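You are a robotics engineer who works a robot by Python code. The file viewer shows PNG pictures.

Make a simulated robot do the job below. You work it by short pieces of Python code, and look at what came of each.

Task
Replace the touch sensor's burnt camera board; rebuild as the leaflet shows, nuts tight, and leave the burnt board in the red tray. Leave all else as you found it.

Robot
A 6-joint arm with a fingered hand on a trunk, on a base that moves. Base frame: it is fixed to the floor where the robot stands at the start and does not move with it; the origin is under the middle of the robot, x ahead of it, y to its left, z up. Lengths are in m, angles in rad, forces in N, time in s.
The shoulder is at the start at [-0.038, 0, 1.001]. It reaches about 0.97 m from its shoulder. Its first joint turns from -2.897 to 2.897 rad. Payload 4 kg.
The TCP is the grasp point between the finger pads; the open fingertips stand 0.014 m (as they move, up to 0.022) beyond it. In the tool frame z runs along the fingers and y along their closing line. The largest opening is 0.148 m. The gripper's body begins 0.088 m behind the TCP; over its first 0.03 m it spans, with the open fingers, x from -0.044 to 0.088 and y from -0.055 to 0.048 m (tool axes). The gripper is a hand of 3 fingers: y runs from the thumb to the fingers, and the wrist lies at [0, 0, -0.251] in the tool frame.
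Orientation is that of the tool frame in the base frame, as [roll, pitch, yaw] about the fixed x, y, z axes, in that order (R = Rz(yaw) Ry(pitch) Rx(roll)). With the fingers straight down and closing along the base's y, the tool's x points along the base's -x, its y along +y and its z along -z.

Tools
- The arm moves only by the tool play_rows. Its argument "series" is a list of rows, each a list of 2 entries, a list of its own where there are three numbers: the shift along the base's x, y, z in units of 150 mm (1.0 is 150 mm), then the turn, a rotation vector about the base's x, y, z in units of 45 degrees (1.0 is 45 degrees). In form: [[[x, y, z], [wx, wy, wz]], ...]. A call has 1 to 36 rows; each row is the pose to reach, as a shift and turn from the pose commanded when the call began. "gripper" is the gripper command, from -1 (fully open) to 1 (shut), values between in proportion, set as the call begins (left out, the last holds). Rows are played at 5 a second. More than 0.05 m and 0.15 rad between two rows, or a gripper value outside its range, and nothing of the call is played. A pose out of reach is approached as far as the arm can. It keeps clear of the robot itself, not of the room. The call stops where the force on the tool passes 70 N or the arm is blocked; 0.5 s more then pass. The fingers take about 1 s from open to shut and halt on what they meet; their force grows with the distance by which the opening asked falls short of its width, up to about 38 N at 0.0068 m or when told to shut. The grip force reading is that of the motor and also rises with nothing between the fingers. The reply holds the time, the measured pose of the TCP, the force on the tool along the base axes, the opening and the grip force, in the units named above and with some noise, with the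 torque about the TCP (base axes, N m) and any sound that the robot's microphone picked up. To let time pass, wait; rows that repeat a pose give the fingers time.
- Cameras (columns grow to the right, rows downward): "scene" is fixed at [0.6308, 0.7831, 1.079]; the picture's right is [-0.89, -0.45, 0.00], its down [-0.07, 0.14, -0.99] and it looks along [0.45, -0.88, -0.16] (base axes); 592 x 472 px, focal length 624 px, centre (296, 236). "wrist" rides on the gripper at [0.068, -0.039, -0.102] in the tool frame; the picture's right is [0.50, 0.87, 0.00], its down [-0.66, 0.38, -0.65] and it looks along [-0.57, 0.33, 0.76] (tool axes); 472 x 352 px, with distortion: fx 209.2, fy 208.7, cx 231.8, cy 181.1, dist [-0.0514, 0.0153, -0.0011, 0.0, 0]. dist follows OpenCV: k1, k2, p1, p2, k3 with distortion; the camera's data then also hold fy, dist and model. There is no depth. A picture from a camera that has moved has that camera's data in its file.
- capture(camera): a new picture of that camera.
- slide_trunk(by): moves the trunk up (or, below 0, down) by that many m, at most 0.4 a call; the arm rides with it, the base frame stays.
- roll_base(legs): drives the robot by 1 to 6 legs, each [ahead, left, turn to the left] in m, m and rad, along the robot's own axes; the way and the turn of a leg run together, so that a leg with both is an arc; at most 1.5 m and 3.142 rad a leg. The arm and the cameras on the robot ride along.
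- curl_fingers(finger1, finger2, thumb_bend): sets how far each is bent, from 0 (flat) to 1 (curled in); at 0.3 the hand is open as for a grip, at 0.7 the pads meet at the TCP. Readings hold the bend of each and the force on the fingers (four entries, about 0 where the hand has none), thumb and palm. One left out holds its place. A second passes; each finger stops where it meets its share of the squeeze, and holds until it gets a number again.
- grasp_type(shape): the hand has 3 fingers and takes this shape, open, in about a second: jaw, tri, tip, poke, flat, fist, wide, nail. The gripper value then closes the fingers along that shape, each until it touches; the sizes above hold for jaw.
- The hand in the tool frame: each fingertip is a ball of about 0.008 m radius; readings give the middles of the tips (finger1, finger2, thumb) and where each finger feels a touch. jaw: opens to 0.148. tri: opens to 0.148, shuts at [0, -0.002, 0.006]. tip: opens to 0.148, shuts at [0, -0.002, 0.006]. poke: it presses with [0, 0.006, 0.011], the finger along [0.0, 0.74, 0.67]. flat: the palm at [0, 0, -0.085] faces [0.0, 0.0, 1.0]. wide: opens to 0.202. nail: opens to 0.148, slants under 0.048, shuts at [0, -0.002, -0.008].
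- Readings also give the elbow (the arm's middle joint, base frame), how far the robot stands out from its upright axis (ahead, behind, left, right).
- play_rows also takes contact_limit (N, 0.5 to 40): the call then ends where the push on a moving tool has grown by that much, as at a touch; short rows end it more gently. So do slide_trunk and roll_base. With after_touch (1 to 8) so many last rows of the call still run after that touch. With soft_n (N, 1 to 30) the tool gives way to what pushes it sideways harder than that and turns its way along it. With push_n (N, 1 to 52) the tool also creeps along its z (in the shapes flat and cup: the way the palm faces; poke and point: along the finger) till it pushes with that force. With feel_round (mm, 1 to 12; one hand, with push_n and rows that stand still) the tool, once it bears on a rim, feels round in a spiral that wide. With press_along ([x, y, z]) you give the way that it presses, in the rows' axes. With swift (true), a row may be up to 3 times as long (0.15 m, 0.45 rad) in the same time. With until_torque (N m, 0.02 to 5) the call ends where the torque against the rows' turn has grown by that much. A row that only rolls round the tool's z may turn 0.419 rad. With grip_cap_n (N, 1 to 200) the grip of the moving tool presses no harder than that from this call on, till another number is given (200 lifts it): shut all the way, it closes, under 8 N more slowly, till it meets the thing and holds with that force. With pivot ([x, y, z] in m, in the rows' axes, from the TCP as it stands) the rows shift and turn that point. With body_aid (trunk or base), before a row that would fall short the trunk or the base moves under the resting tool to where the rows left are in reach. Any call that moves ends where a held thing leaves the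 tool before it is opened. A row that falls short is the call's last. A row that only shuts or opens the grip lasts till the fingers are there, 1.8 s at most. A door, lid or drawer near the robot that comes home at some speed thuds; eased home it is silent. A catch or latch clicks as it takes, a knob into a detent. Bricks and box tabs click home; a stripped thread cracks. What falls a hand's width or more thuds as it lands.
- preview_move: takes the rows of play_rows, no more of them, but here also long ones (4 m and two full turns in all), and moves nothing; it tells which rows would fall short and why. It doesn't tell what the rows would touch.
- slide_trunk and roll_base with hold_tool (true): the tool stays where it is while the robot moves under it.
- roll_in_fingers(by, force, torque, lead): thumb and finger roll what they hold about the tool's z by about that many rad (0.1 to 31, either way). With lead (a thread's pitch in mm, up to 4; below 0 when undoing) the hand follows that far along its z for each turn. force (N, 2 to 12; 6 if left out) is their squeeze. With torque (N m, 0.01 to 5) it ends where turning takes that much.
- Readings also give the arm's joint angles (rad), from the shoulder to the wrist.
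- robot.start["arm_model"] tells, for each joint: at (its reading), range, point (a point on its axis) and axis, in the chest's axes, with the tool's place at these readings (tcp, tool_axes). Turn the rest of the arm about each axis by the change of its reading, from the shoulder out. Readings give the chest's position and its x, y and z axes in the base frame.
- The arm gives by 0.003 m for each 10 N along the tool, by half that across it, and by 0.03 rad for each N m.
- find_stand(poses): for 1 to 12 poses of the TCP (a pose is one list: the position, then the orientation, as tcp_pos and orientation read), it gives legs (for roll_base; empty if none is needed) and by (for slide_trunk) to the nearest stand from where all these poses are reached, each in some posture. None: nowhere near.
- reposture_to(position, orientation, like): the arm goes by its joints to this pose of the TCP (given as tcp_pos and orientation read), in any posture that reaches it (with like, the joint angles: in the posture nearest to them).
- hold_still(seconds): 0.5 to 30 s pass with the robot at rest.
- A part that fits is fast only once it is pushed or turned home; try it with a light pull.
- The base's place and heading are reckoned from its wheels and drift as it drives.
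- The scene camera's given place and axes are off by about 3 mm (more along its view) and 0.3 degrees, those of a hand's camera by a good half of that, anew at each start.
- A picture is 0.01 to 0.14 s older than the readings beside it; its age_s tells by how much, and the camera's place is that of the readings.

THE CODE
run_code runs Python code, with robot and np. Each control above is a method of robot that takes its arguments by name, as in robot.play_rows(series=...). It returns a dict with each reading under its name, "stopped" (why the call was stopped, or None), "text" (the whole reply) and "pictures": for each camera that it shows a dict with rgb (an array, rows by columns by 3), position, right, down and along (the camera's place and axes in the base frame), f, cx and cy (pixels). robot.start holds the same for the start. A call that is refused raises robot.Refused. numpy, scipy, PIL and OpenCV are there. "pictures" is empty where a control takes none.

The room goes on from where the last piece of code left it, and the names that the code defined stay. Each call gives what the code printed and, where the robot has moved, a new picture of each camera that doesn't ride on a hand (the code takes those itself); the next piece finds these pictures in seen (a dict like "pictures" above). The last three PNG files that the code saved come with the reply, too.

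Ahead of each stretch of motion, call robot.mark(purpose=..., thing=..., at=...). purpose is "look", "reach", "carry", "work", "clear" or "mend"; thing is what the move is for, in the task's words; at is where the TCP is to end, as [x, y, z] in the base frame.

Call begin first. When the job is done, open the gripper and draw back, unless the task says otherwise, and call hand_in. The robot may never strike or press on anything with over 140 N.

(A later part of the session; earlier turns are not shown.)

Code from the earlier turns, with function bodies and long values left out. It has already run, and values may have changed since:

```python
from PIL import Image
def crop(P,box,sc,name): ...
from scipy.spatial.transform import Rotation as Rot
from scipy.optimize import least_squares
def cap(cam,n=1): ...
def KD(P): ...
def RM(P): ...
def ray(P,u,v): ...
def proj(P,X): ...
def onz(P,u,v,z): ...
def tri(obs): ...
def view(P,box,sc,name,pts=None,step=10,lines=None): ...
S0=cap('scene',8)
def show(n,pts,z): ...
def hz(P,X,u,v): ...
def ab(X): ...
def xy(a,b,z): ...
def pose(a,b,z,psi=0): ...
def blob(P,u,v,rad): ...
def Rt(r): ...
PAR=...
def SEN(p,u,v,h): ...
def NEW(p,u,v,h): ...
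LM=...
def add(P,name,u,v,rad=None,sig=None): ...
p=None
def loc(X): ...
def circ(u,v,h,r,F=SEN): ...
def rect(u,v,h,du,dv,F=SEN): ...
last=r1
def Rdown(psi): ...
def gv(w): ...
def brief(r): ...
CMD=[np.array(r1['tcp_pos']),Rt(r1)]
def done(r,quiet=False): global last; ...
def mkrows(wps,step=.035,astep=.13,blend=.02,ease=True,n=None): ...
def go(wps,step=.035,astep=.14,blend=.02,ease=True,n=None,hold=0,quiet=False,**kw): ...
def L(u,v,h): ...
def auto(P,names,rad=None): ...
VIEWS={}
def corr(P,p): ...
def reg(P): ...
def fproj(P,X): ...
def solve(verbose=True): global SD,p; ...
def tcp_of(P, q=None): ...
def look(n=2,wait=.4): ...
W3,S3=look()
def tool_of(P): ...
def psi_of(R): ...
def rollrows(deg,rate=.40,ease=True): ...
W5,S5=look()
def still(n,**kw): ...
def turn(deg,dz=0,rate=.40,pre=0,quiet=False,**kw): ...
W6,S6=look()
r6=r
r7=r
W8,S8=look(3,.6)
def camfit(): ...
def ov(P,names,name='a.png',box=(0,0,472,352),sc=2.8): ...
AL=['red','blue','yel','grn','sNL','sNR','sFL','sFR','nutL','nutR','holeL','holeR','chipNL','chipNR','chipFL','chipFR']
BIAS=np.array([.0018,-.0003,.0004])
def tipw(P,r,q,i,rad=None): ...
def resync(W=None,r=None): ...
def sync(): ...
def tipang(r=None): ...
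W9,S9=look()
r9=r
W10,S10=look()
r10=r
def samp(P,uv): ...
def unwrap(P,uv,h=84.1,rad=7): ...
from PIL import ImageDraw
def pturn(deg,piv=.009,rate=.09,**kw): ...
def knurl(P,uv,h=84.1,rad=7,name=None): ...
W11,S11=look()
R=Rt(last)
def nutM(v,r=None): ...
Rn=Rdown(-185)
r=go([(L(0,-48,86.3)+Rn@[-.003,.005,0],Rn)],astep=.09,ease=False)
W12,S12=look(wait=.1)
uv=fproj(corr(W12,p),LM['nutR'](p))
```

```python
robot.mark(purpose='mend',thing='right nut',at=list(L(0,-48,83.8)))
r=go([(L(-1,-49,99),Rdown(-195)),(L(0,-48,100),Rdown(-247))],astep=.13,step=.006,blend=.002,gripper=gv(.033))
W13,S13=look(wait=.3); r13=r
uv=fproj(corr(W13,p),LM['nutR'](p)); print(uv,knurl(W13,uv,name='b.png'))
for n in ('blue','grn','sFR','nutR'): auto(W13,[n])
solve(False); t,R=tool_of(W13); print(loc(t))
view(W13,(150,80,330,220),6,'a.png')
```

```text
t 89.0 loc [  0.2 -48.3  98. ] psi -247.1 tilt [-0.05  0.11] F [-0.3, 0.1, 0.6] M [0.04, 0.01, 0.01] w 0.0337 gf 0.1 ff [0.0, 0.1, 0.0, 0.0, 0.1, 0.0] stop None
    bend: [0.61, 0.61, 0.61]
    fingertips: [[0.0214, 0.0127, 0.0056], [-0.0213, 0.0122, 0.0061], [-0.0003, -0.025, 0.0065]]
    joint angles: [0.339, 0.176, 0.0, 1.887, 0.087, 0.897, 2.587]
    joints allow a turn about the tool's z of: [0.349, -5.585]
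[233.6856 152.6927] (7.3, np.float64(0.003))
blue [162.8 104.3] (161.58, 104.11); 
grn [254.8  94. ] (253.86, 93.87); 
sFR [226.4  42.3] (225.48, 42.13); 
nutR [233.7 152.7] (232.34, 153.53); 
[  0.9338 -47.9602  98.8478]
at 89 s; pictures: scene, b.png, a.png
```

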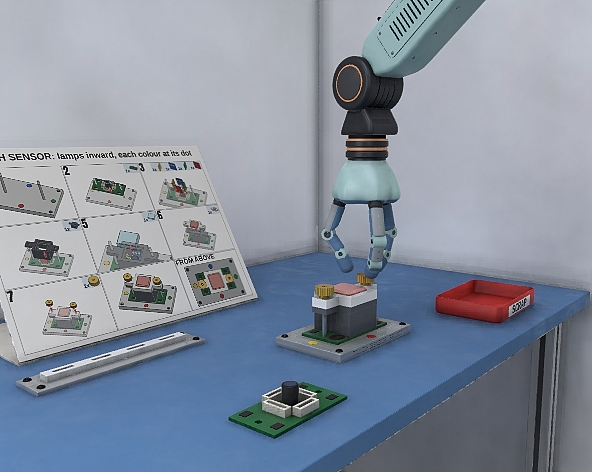

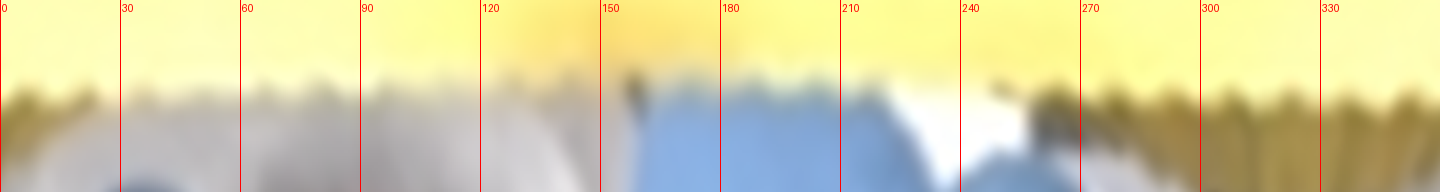

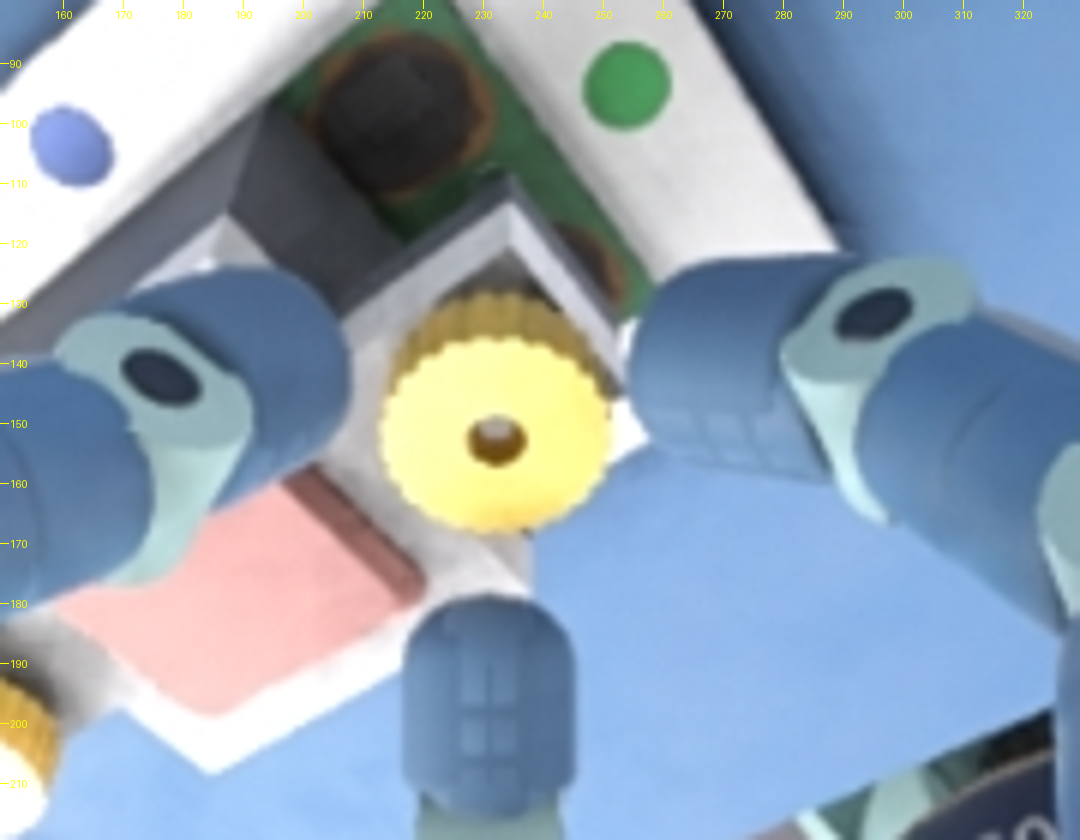

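```python
CMD[0]=(CMD[0]+t*2)/3
r=go([(L(0,-48,83.3),CMD[1])],step=.008)
robot.mark(purpose='work',thing='right nut',at=list(L(0,-48,83.3)))
r=still(7,gripper=1,grip_cap_n=14); print(tipang(),nutM(-48))
Rn=Rdown(-247+28)
r=go([(L(0,-48,83.0)+Rn@[0,.002,0],Rn)],astep=.125,ease=False); print(tipang(),nutM(-48))
W14,S14=look(1,wait=0); r14=r
view(W14,(150,80,330,220),6,'a.png')
uv=fproj(corr(W14,p),LM['nutR'](p)); print(uv,knurl(W14,uv,name='b.png'))
```

```text
t 89.8 loc [ -2.  -50.1  83.9] psi -247.0 tilt [-0.16  0.09] F [-0.5, 0.3, -0.3] M [-0.03, 0.0, -0.03] w 0.0337 gf 0.0 ff [0.0, 0.0, 0.0, 0.1, 0.0, 0.1] stop None
    bend: [0.61, 0.61, 0.61]
    fingertips: [[0.0214, 0.0127, 0.0056], [-0.0213, 0.0122, 0.0061], [-0.0003, -0.025, 0.0065]]
    joint angles: [0.337, 0.194, 0.0, 1.906, 0.089, 0.86, 2.583]
    joints allow a turn about the tool's z of: [0.349, -5.585]
t 91.8 loc [ -1.8 -50.4  83.8] psi -247.0 tilt [-0.05  0.11] F [-0.2, -1.4, -0.3] M [-0.04, -0.04, -0.01] w 0.0201 gf 9.3 ff [9.8, 8.2, 0.1, 0.1, 9.8, 0.1] stop None
    mean force: [0.31, -0.65, 0.17]
    bend: [0.65, 0.65, 0.64]
    fingertips: [[0.0144, 0.0093, 0.0064], [-0.0151, 0.0088, 0.005], [0.0001, -0.0184, 0.0054]]
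    touch: [[0.0101, 0.0058, 0.0056], [-0.0104, 0.0049, 0.0045], [-0.0008, -0.0118, 0.0054]]
    joint angles: [0.337, 0.194, 0.0, 1.908, 0.089, 0.857, 2.583]
    joints allow a turn about the tool's z of: [0.349, -5.585]
(array([ 3., -0.,  0.]), array([17.1, 17.5, 18.4])) (-0.01, array([1.4, 0.4, 0.3]), array([-2.1, -0.9,  4.2]))
t 93.1 loc [ -0.5 -49.9  83.5] psi -219.1 tilt [0.11 0.01] F [1.8, -0.6, 0.7] M [0.01, 0.0, 0.01] w 0.0187 gf 9.4 ff [9.9, 10.6, 0.1, 0.1, 12.4, 0.0] stop None
    bend: [0.68, 0.68, 0.65]
    fingertips: [[0.0107, 0.0074, 0.0042], [-0.012, 0.0068, 0.0042], [-0.0005, -0.0147, 0.0049]]
    touch: [[0.0097, 0.0048, 0.0038], [-0.0103, 0.0055, 0.0039], [-0.0004, -0.0133, 0.005]]
    joint angles: [0.34, 0.194, 0.0, 1.909, 0.089, 0.853, 2.091]
    joints allow a turn about the tool's z of: [0.873, -5.061]
(array([ 5.,  0., -2.]), array([13. , 13.8, 14.7])) (0.013, array([ 1.6, -1.1, -0.7]), array([-2.1, -0.5,  3.9]))
[227.7989 165.7865] (6.4, np.float64(0.014))
at 93 s; pictures: scene, a.png, b.png
```

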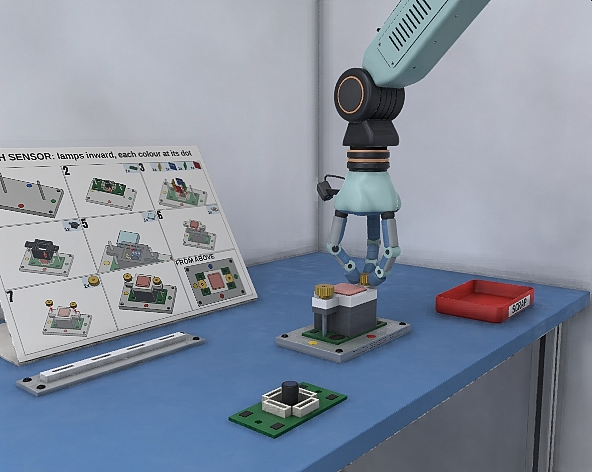

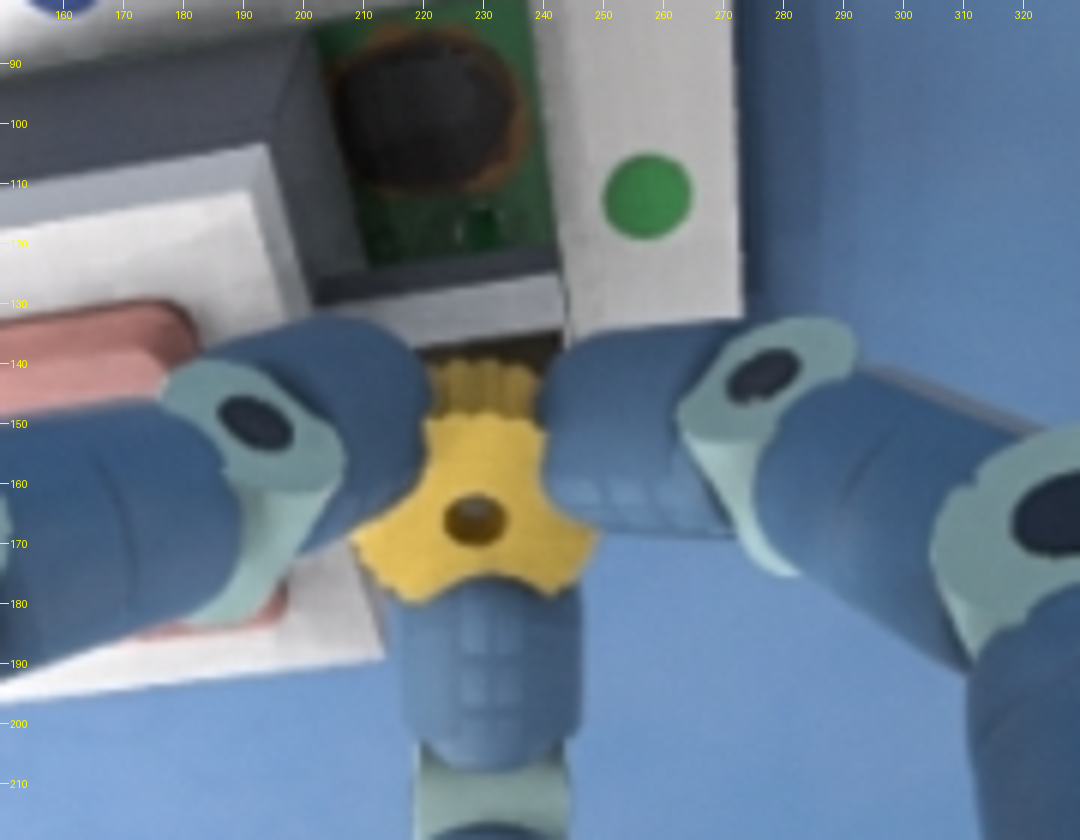

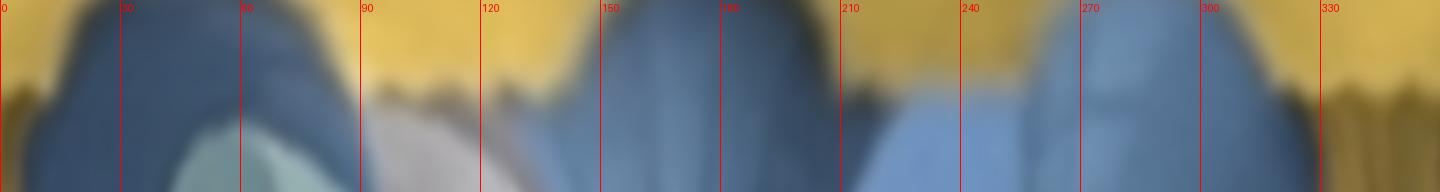

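```python
Rn=Rdown(-219+37.5)
r=go([(L(0,-48,84.5),Rn)],astep=.14,ease=False,grip_cap_n=7); print(tipang(),nutM(-48))
W15,S15=look(1,wait=0.2); r15=r
view(W15,(150,80,330,220),6,'a.png')
uv=fproj(corr(W15,p),LM['nutR'](p)); print(uv,knurl(W15,uv,name='b.png'))
```

```text
t 94.5 loc [ -0.5 -49.6  84.6] psi -181.4 tilt [-0.11 -0.18] F [1.7, -1.2, 0.1] M [0.0, 0.01, 0.01] w 0.0176 gf 5.6 ff [4.8, 4.9, 0.1, 0.0, 5.6, 0.0] stop None
    bend: [0.67, 0.67, 0.65]
    fingertips: [[0.0124, 0.0082, 0.0058], [-0.0123, 0.007, 0.0055], [-0.0005, -0.0147, 0.0049]]
    touch: [[0.0105, 0.0053, 0.0046], [-0.01, 0.006, 0.0042], [-0.0004, -0.0136, 0.0052]]
    joint angles: [0.335, 0.194, 0.0, 1.906, 0.08, 0.859, 1.45]
    joints allow a turn about the tool's z of: [1.571, -4.363]
(array([ 3.,  0., -2.]), array([14.9, 14.2, 14.7])) (0.012, array([ 2. ,  0.7, -0.1]), array([-1.4, -1.5,  5. ]))
[230.4087 163.4307] (14.1, np.float64(0.013))
at 94 s; pictures: scene, a.png, b.png
```

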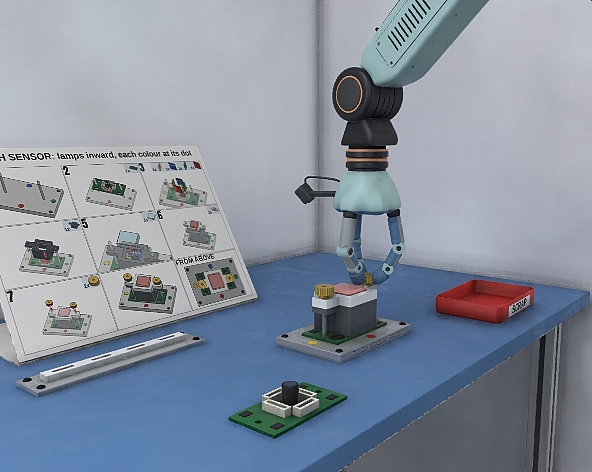

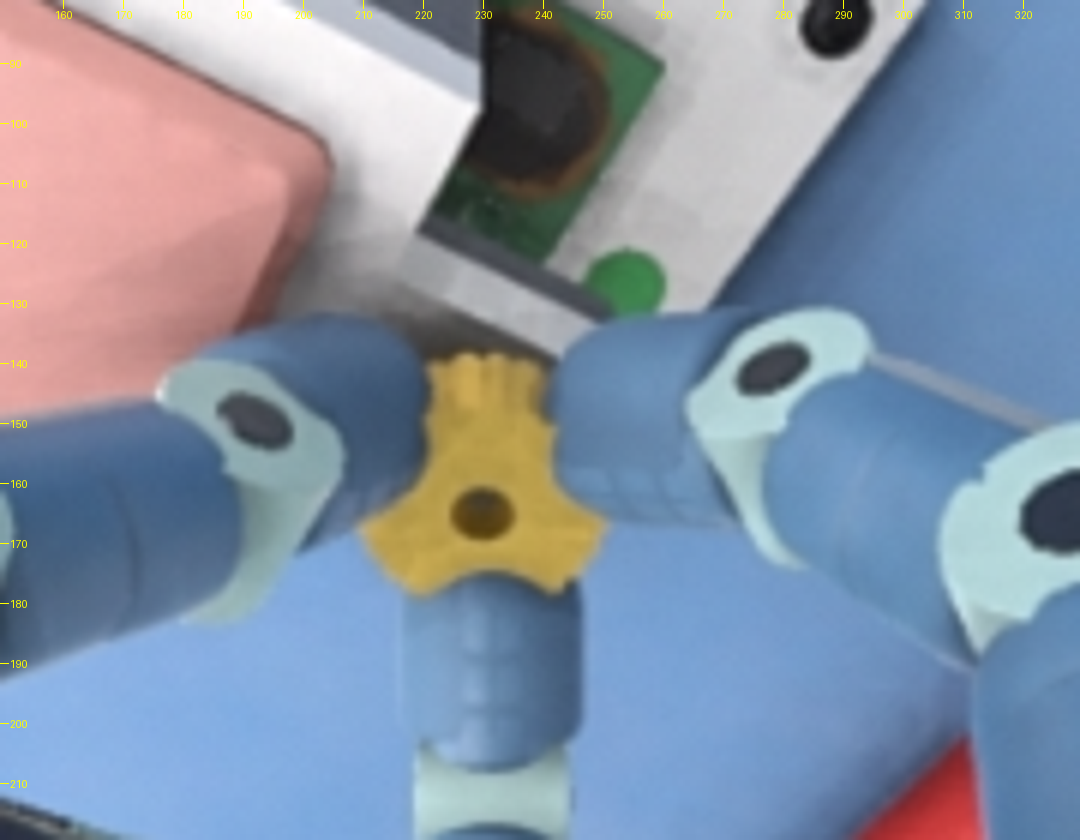

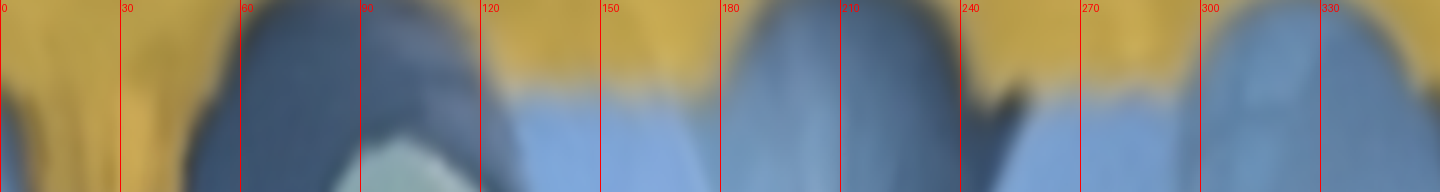

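```python
def roll(deg,dz=0,**kw):
    try: return turn(deg,dz,**kw)
    except robot.Refused as e:
        print('refused',e); return turn(deg,0,**kw)
r=roll(247,dz=.0007); print(tipang(),nutM(-48))
r=roll(-320,dz=.001,pre=3,gripper=gv(.032))
W16,S16=look(3,wait=0.2); r16=r
def nutz(S,v,S_ref=None):
    u0,v0=np.round(fproj(corr(S,p),L(0,v,84))).astype(int)
    f=lambda S:(S['rgb'][v0-14:v0+14,u0-4:u0+5,0].astype(float)-S['rgb'][v0-14:v0+14,u0-4:u0+5,2]).mean(1)
    return np.round(f(S)).astype(int)
print(nutz(S0,-48)); print(nutz(S16,-48))
view(W16,(150,80,330,220),6,'a.png'); view(S16,(295,220,435,345),7,'b.png')
```

```text
t 97.5 loc [ -2.2 -49.8  85.1] psi 65.7 tilt [-0.1  0.3] F [-1.3, -1.3, -3.4] M [-0.01, 0.01, -0.07] w 0.0186 gf 7.2 ff [4.2, 4.3, 0.0, 0.0, 5.4, 0.1] stop None
    bend: [0.67, 0.67, 0.65]
    fingertips: [[0.0121, 0.0079, 0.0054], [-0.0135, 0.0075, 0.0047], [-0.0005, -0.0147, 0.0049]]
    touch: [[0.0101, 0.0059, 0.005], [-0.0103, 0.0057, 0.0052], [0.0004, -0.0132, 0.005]]
    joint angles: [0.34, 0.19, 0.0, 1.908, 0.093, 0.86, -2.88]
    joints allow a turn about the tool's z of: [5.76, 0.0]
(array([ 3.,  1., -2.]), array([14.5, 15.4, 14.7])) (-0.071, array([1.8, 0.2, 3.4]), array([-1.6,  0.3,  5.5]))
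t 102.5 loc [ -2.1 -48.5  86.3] psi -254.7 tilt [0.08 0.46] F [-0.8, 0.2, 0.0] M [-0.03, 0.02, 0.02] w 0.0318 gf 0.1 ff [0.1, 0.0, 0.1, 0.0, 0.1, 0.0] stop None
    bend: [0.62, 0.62, 0.62]
    fingertips: [[0.0207, 0.0119, 0.0057], [-0.0206, 0.0116, 0.0057], [-0.0004, -0.0241, 0.0061]]
    joint angles: [0.342, 0.188, 0.0, 1.906, 0.098, 0.862, 2.709]
    joints allow a turn about the tool's z of: [0.175, -5.585]
[-62 -65 -66 -66 -67 -67 -68 -68 -68 -68 -66 -55 -23  21  48  63  79  90  93  93  93  90  83  68  46  24  12  16]
[-51 -52 -52 -52 -53 -52 -50 -47 -44 -42 -40 -32 -19 -12 -12 -12 -12 -16 -20 -23 -23 -22 -20 -19 -18 -15  -6   7]
at 102 s; pictures: scene, a.png, b.png
```

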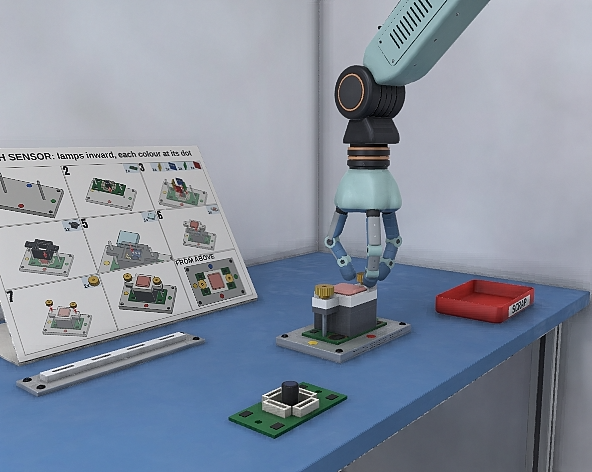

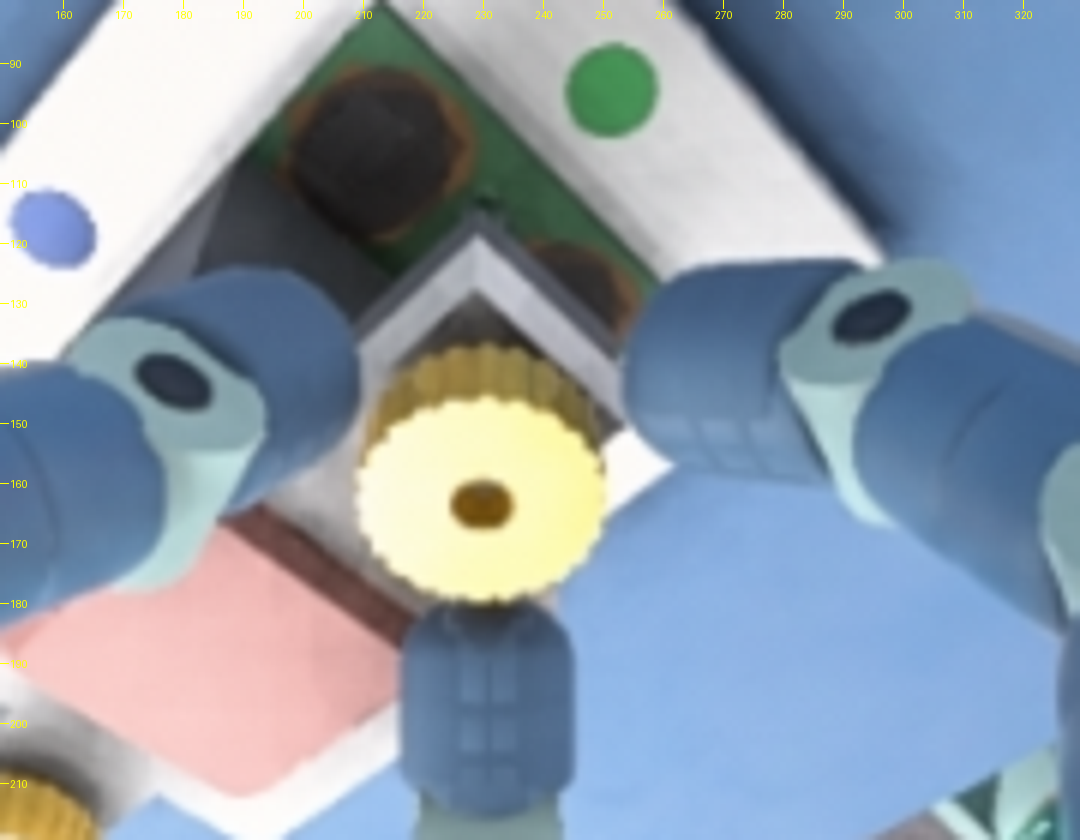

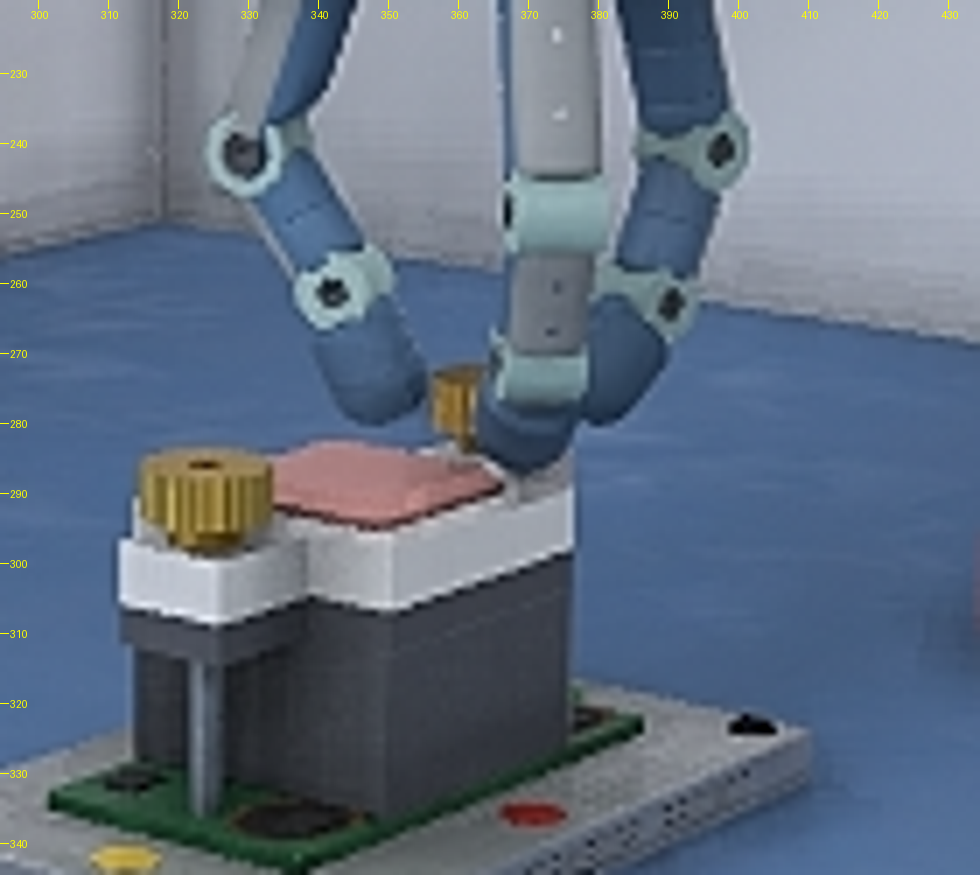

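```python
def fitview(P,names,rads=None):
    """pose of one wrist view from known landmarks, others fixed"""
    reg(P); k=VIEWS[id(P)]; ks=[f'v{k}{c}' for c in 'xyzabc']; s=np.array([PAR[x][1] for x in ks])
    for x in ks: p.setdefault(x,0.)
    Q=corr(P,p); ob=[]
    for n in names:
        if not isinstance(n,str): ob.append((LM[n[0]](p) if isinstance(n[0],str) else n[0],n[1],n[2])); continue
        X=LM[n](p); u,v=fproj(Q,X); dist=np.dot(X-Q['position'],Q['along'])
        size={'red':.0062,'yel':.0062,'grn':.0062,'blu':.0062,'nut':.003,'hol':.004,'chi':.0062}.get(n[:3],.0048)
        ob.append((X,*blob(P,u,v,size*P['f']/dist*1.25+1.5)))
    def res(x):
        q=dict(p); q.update(zip(ks,x)); Q=corr(P,q)
        return np.r_[np.concatenate([(fproj(Q,X)-[u,v])/.3 for X,u,v in ob]),x/s]
    o=least_squares(res,np.zeros(6),x_scale=s,loss='soft_l1',f_scale=2); p.update(zip(ks,o.x))
    t,R=tool_of(P); print('view',loc(t).round(1),'psi %.1f'%psi_of(R),'d',o.x.round(2),'res',(o.fun[:-6]*.3).round(1)); return t,R
def axis_h(P,uv,v,u=0):
    Q=corr(P,p); o=least_squares(lambda h:fproj(Q,L(u,v,h[0]))-uv,[85.]); return o.x[0],o.fun
t,R=fitview(W16,['blue','grn','sFR']); print(axis_h(W16,blob(W16,229.7,163.6,7),-48.1))
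print(axis_h(W13,blob(W13,232.3,153.5,7),-48.1))
def edge(S,us,v0,v1):
    a=(S['rgb'][v0:v1,us[0]:us[1],0].astype(float)-S['rgb'][v0:v1,us[0]:us[1],2]).mean(1); return np.round(a).astype(int)
print(edge(S0,(357,361),268,286)); print(edge(S16,(357,361),268,286))
```

```text
view [ -0.7 -48.6  87.4] psi -254.7 d [ 0.35  0.57 -0.22  0.01 -0.01  0.  ] res [ 0.1 -0.  -0.  -0.  -0.2  0.1]
(np.float64(85.50284593386367), array([0.1974, 0.0029]))
(np.float64(84.59307648362402), array([ 0.1024, -0.0006]))
[-67 -67 -67 -63 -41  -3  33  59  75  83  84  83  75  51  18   0   3  16]
[-65 -65 -63 -50 -18  19  46  63  71  74  74  72  58  26  -4 -10  -2  12]
at 102 s; pictures: none, as the robot has not moved
```

```python
def stroke(deg,dz,pre=0,post=0,extra=0,**kw):
    A=rollrows(deg); f=A/A[-1]; z=dz*f+extra*np.clip((f-.8)/.2,0,1)
    rows=[[[0,0,0],[0,0,0]]]*pre+[[[0,0,zz/.15],[0,0,a/(np.pi/4)]] for a,zz in zip(A,z)]; rows+=[rows[-1]]*post
    r=robot.play_rows(series=rows,**kw); done(r,True)
    if r['stopped']: sync()
    else: CMD[0]=CMD[0]+[0,0,dz+extra]; CMD[1]=Rot.from_rotvec([0,0,np.radians(deg)]).as_matrix()@CMD[1]
    print('t',r['t'],'loc',loc(r['tcp_pos']+BIAS).round(1),'psi %.0f'%psi_of(Rt(r)),'F',r.get('mean force',r['contact_force']),'Mz',r['moment'][2],'w',r['gripper_width'],'gf',r['gripper_force'],'tipz',[x[2] for x in r['fingertips']],tipang(r),r['stopped'],[l for l in r['text'].split('\n') if 'sound' in l or 'heard' in l])
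    return r
def unscrew(n,extra=.002):
    for i in range(n):
        r=stroke(320,.0009,pre=4,post=2,extra=extra,gripper=1,grip_cap_n=7)
        if r['stopped'] or r['gripper_width']<.012 or (extra and r['mean force'][2]>-1.0): return False
        r=stroke(-320,0,pre=3,gripper=gv(.032)) if not extra else stroke(-320,-extra,pre=3,gripper=gv(.032))
        if r['stopped']: return False
    return True
CMD[0]=(CMD[0]+t)/2
r=go([(L(0,-48,86.2),CMD[1])],n=1,quiet=True)
print(unscrew(3))
W17,S17=look(2,wait=0.2); r17=r=last
view(W17,(150,80,330,220),6,'a.png'); view(S17,(295,220,435,345),7,'b.png')
```

```text
t 107.9 loc [  1.  -48.5  87.1] psi 66 F [-0.08, 0.07, -4.37] Mz -0.06 w 0.0216 gf 7.2 tipz [0.0067, 0.0054, 0.0063] (array([-3.,  2., -2.]), array([18.8, 18.6, 18.3])) None []
t 112.9 loc [ -0.2 -49.3  86.8] psi -254 F [0.1, -0.3, 0.5] Mz 0.01 w 0.0312 gf 0.0 tipz [0.0055, 0.0062, 0.0066] (array([-0., -1., -0.]), array([24.1, 23.9, 23.8])) None []
t 118.3 loc [ -1.3 -48.8  88.3] psi 66 F [-2.2, 1.78, -4.43] Mz 0.02 w 0.0199 gf 6.8 tipz [0.0067, 0.0046, 0.0057] (array([1., 0., 0.]), array([17.1, 17.2, 18.3])) None []
t 123.8 loc [ -1.7 -48.5  87.9] psi -254 F [0.5, -0.5, -0.7] Mz 0.0 w 0.0325 gf 0.0 tipz [0.0061, 0.0062, 0.0061] (array([ 0., -0.,  1.]), array([24.1, 24.1, 23.8])) None []
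t 129.0 loc [  0.6 -49.5  88.9] psi 65 F [-0.4, 0.73, -4.95] Mz 0.0 w 0.0197 gf 7.0 tipz [0.0043, 0.0057, 0.0066] (array([-2., -4.,  1.]), array([18.2, 19. , 17.2])) None []
t 134.9 loc [  0.1 -49.3  88.4] psi -254 F [-0.4, 0.5, -0.3] Mz -0.01 w 0.0326 gf 0.1 tipz [0.0055, 0.0058, 0.0058] (array([2., 1., 1.]), array([24.5, 24.6, 23.8])) None []
True
at 135 s; pictures: scene, a.png, b.png
```

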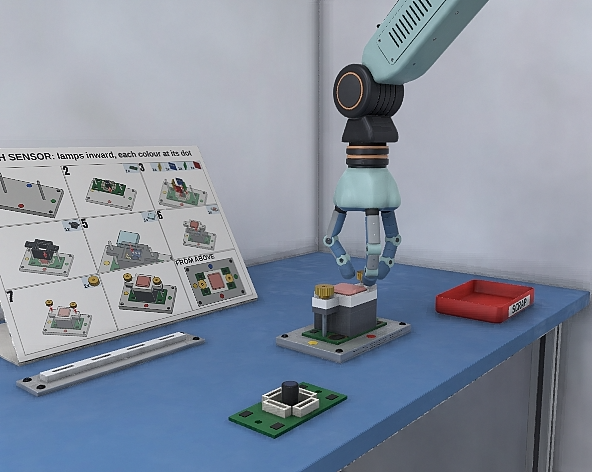

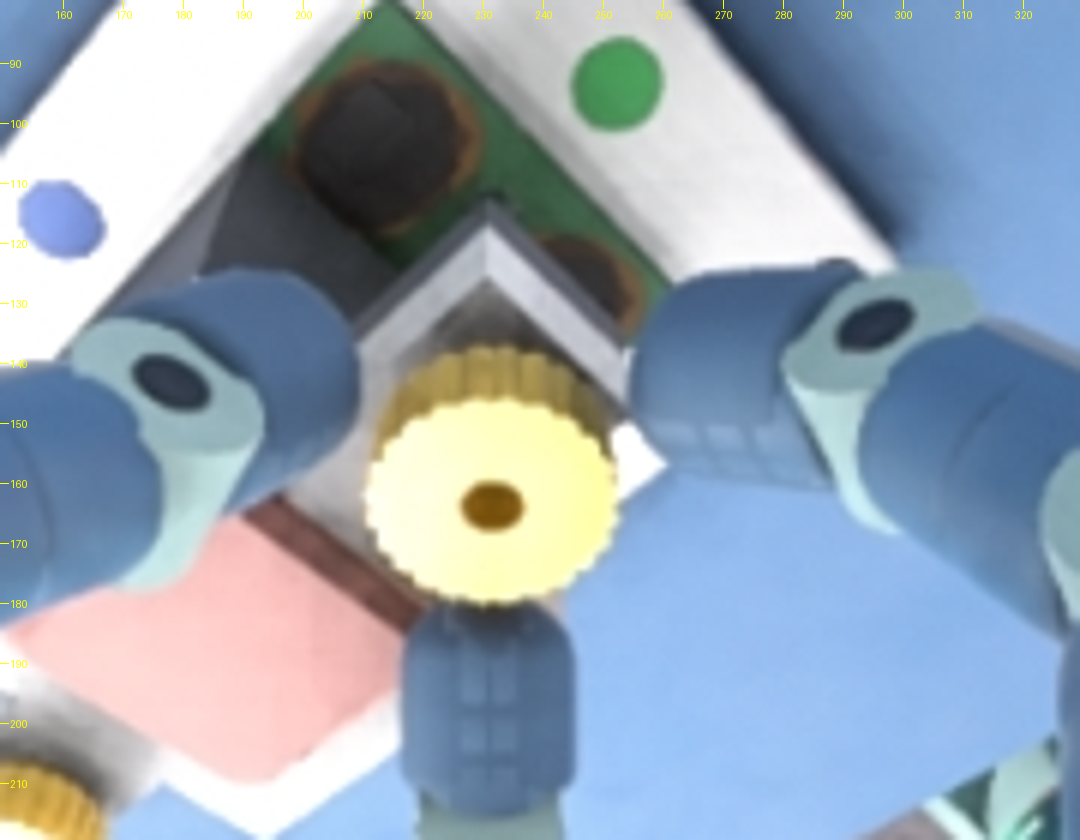

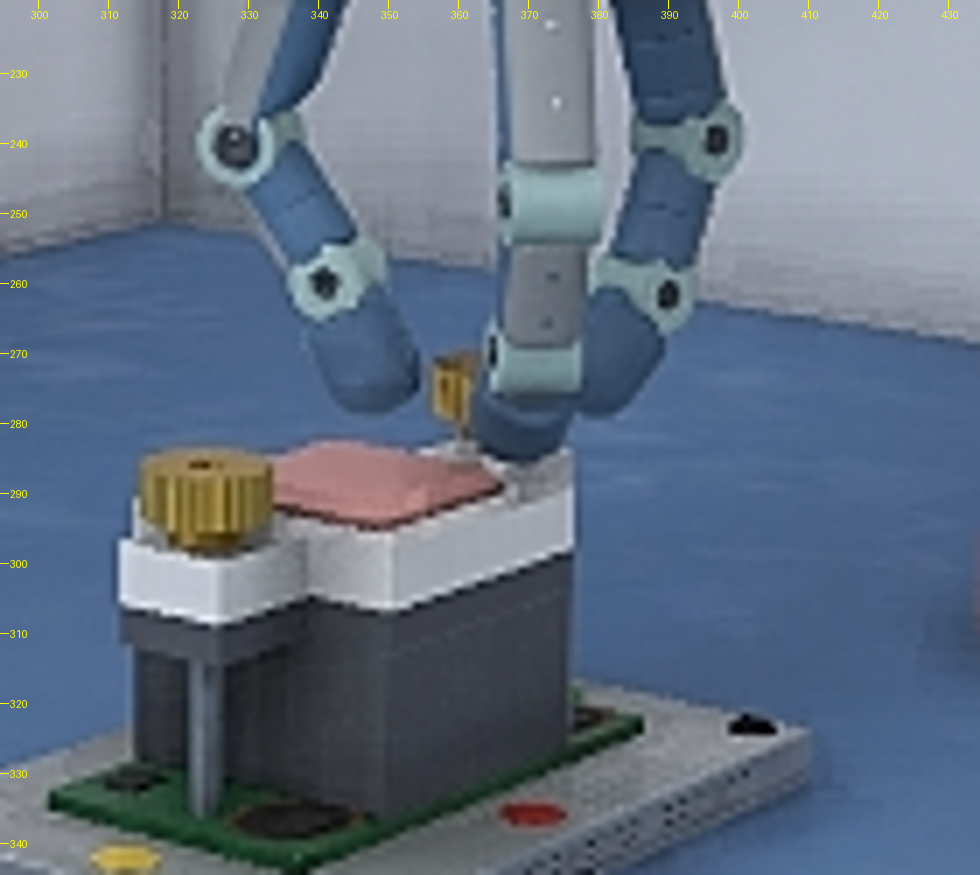

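```python
t,R=fitview(W17,['blue','grn','sFR']); print(axis_h(W17,blob(W17,231.5,163.8,7),-48.1))
print(unscrew(5,extra=.0015))
W18,S18=look(2,wait=0.2); r18=r=last
view(W18,(150,80,330,220),6,'a.png'); view(S18,(295,220,435,345),7,'b.png')
```

```text
view [ -0.3 -47.7  89.6] psi -254.4 d [ 0.88  0.8  -0.26  0.01 -0.02  0.  ] res [ 0.1 -0.1 -0.  -0.  -0.2  0.1]
(np.float64(88.33670901989963), array([0.0285, 0.    ]))
t 140.3 loc [  0.5 -47.3  91.9] psi 65 F [-0.28, -0.09, -0.08] Mz 0.0 w 0.0211 gf 4.6 tipz [0.0052, 0.0052, 0.0054] (array([-1., -0.,  1.]), array([17.9, 18.3, 18. ])) None []
False
at 140 s; pictures: scene, a.png, b.png
```

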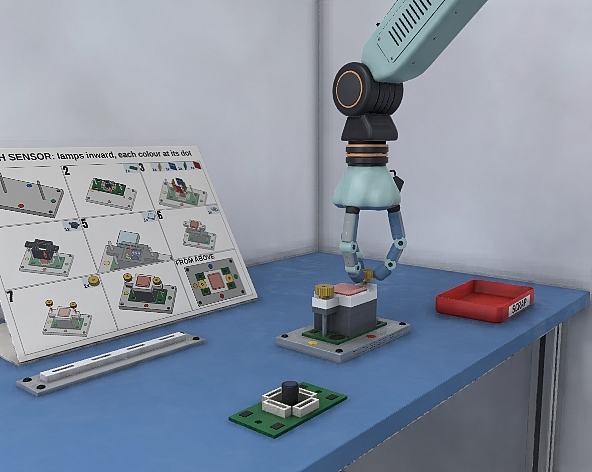

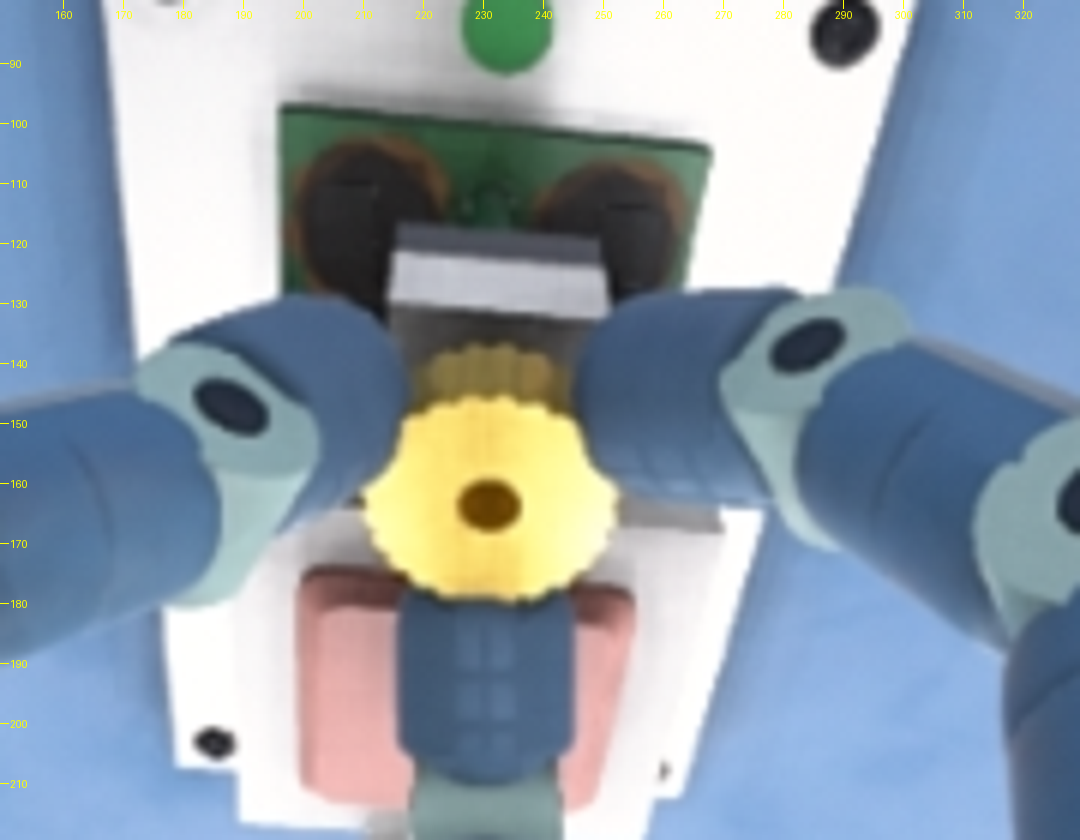

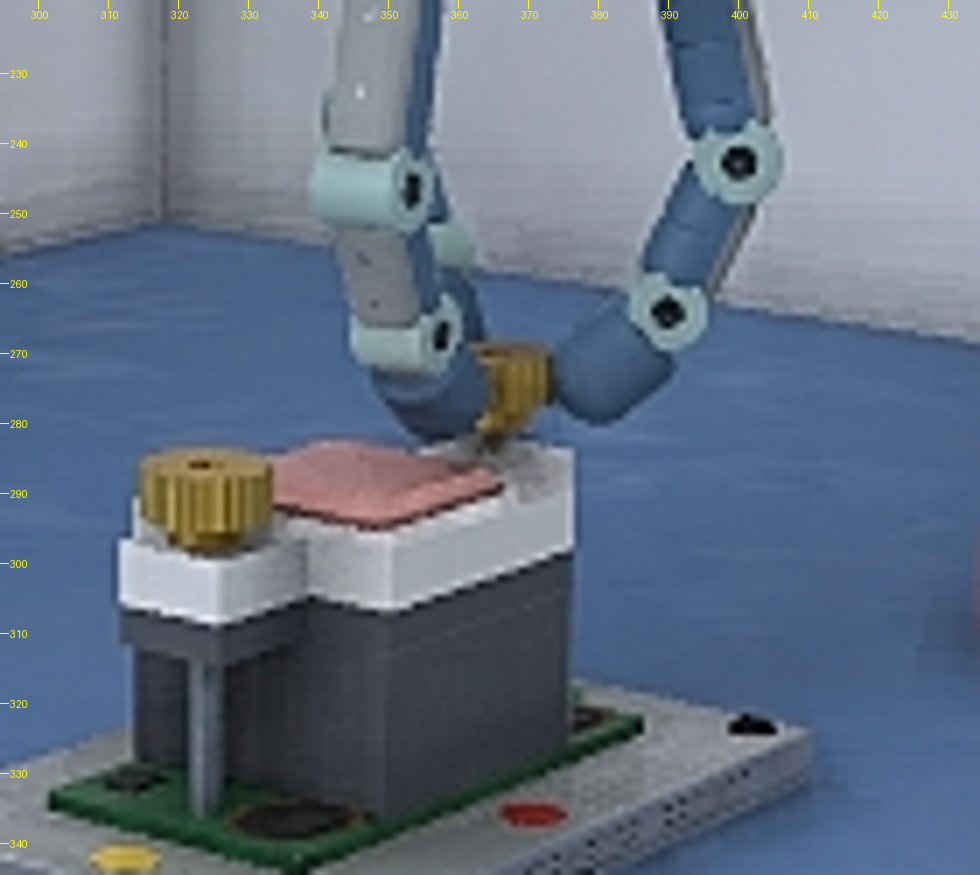

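```python
def brief(r):
    R=Rt(r); print('t',r['t'],'loc',loc(r['tcp_pos']+BIAS).round(1),'psi %.1f'%psi_of(R),'tilt',np.degrees(R[:2,2]).round(2),'F',r['contact_force'],r.get('mean force',''),'M',r['moment'],'w',r['gripper_width'],'gf',r['gripper_force'],'ff',[r['finger forces'][i] for i in (0,1,4)],'stop',r['stopped'])
    known=('t:','tcp_pos','orientation','contact_force','moment','gripper_','shape','finger forces','elbow','trunk travel','robot x','stands out','chest','stopped','joint','mean force')
    for l in r['text'].split('\n'):
        if not l.startswith(known): print('   ',l)
robot.mark(purpose='carry',thing='right nut',at=list(L(-105,-45,15.5)))
r=go([(L(0,-48,108),Rdown(62))],step=.008,n=3,quiet=True)
r=go([(L(-70,-46,108),Rdown(15)),(L(-105,-45,75),Rdown(-25)),(L(-105,-45,24),Rdown(-60))],astep=.145)
W19,S19=look(1,wait=0)
r=go([(L(-105,-45,11),CMD[1])],step=.003,ease=False,contact_limit=2.5)
W20,S20=look(2,wait=0.1); r20=r
view(W20,(150,80,330,220),6,'a.png'); view(S20,(295,260,475,400),6,'b.png')
```

```text
t 145.5 loc [-103.6  -45.7   24.3] psi -60.2 tilt [0.03 0.01] F [1.4, -0.7, -0.8]  M [-0.02, 0.03, 0.01] w 0.0219 gf 6.5 ff [5.3, 4.4, 5.6] stop None
    bend: [0.65, 0.65, 0.64]
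    fingertips: [[0.0156, 0.0088, 0.0052], [-0.0158, 0.0092, 0.0052], [0.0002, -0.018, 0.0054]]
    touch: [[0.0115, 0.0056, 0.0061], [-0.0103, 0.007, 0.0055], [0.0008, -0.0125, 0.0059]]
t 147.0 loc [-105.2  -44.5   16.5] psi -60.2 tilt [0.03 0.01] F [-0.2, 0.5, 0.2]  M [0.0, -0.01, -0.03] w 0.0218 gf 7.0 ff [5.8, 5.2, 5.9] stop stopped in row 5: the force on the tool changed by as much as was asked; the commanded pose now lies on the row's line, as far along as the tool got
    bend: [0.65, 0.65, 0.64]
    fingertips: [[0.0156, 0.0088, 0.0052], [-0.0158, 0.0092, 0.0052], [0.0004, -0.0178, 0.0053]]
    touch: [[0.0111, 0.0069, 0.0049], [-0.01, 0.0068, 0.005], [0.0016, -0.0117, 0.0042]]
at 147 s; pictures: scene, a.png, b.png
```

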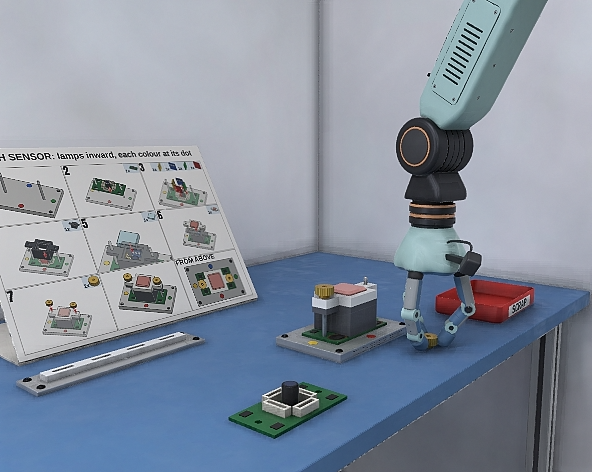

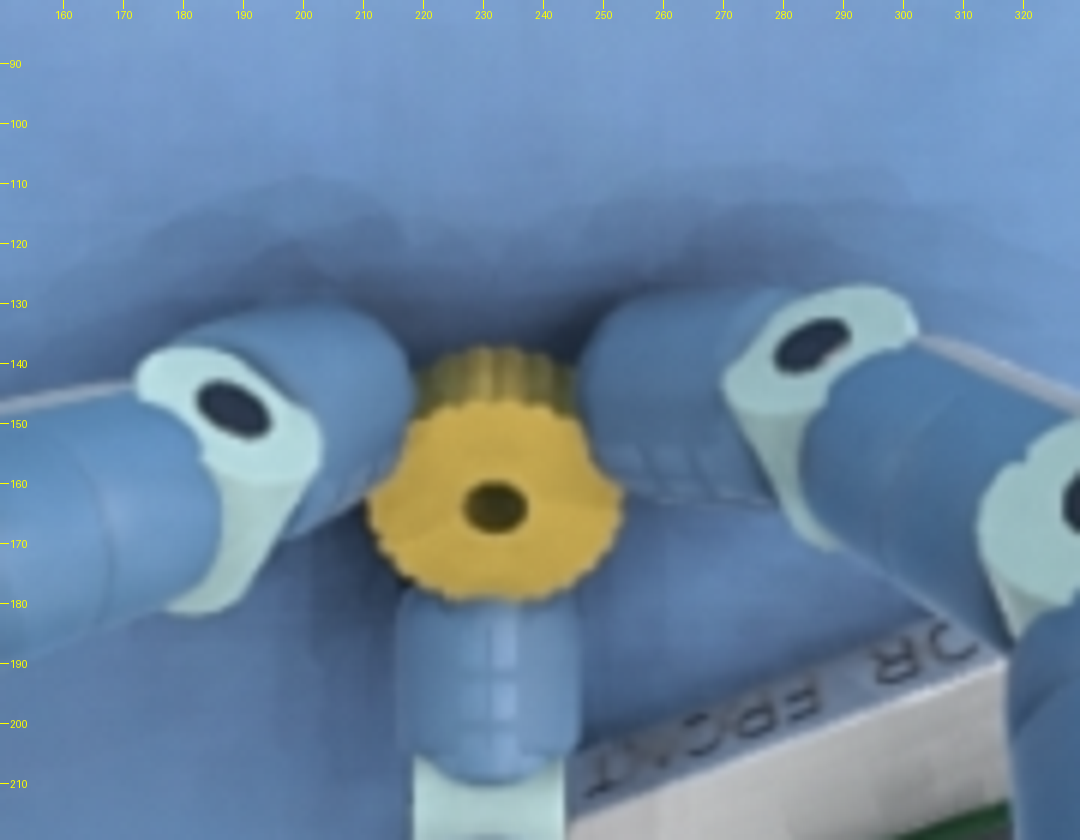

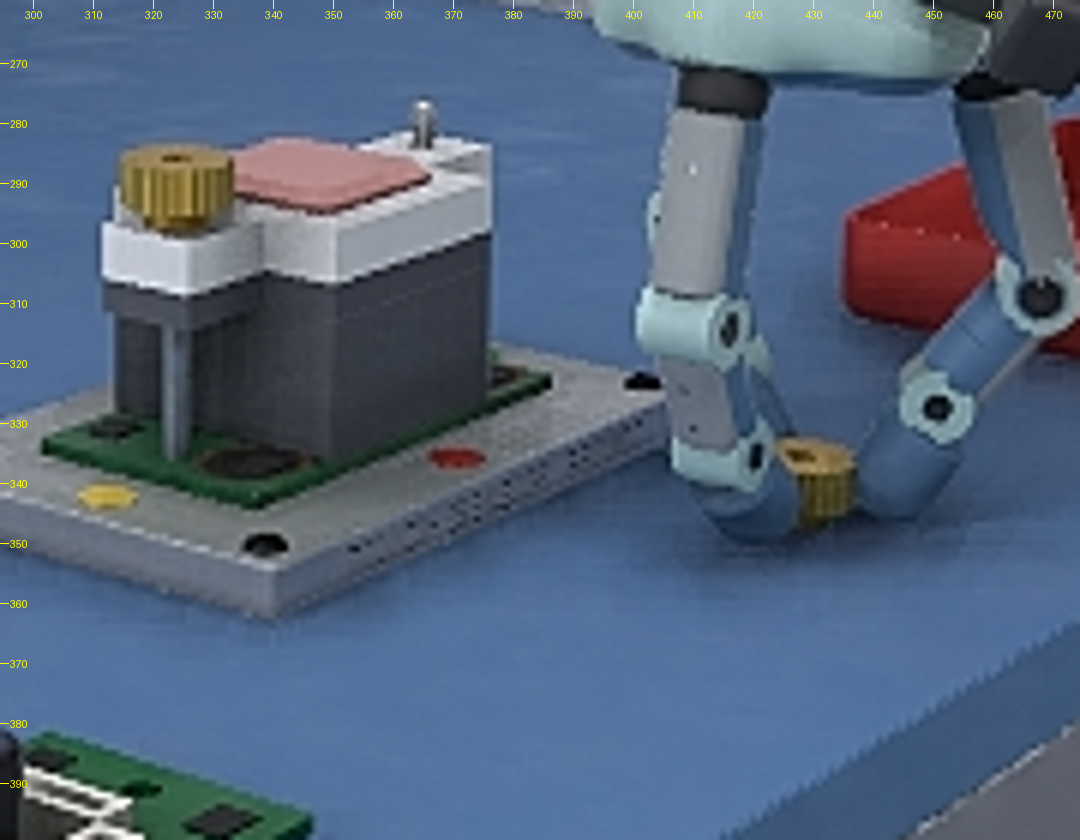

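```python
robot.mark(purpose='clear',thing='right nut',at=list(L(-105,-45,45)))
c=loc(CMD[0])
r=still(3,gripper=gv(.033))
robot.mark(purpose='reach',thing='left nut',at=list(L(0,48,83.3)))
r=go([(L(c[0],c[1],45),Rdown(-72)),(L(-85,-10,112),Rdown(-115)),(L(0,48,118),Rdown(-175)),(L(0,48,100),Rdown(-187))],astep=.145,blend=.012)
W21,S21=look(2,wait=0.3); r21=r
ov(W21,AL,'a.png'); view(S21,(295,220,475,380),6,'b.png')
```

```text
t 148.4 loc [-105.2  -44.6   16.5] psi -60.2 tilt [0.03 0.01] F [1.0, 0.3, 1.0] [0.04, 0.12, 0.23] M [-0.01, 0.02, 0.01] w 0.0336 gf 0.2 ff [0.0, 0.0, 0.0] stop None
    bend: [0.61, 0.62, 0.61]
    fingertips: [[0.0205, 0.0116, 0.006], [-0.0215, 0.0118, 0.005], [0.0005, -0.0243, 0.006]]
t 152.7 loc [ 3.3 46.2 98.8] psi -186.7 tilt [-0.27  0.26] F [0.1, -0.4, -0.1]  M [-0.02, 0.03, 0.01] w 0.0336 gf 0.0 ff [0.0, 0.0, 0.1] stop None
    bend: [0.61, 0.62, 0.61]
    fingertips: [[0.0205, 0.0116, 0.006], [-0.0215, 0.0118, 0.005], [0.0005, -0.0243, 0.006]]
at 153 s; pictures: scene, a.png, b.png
```

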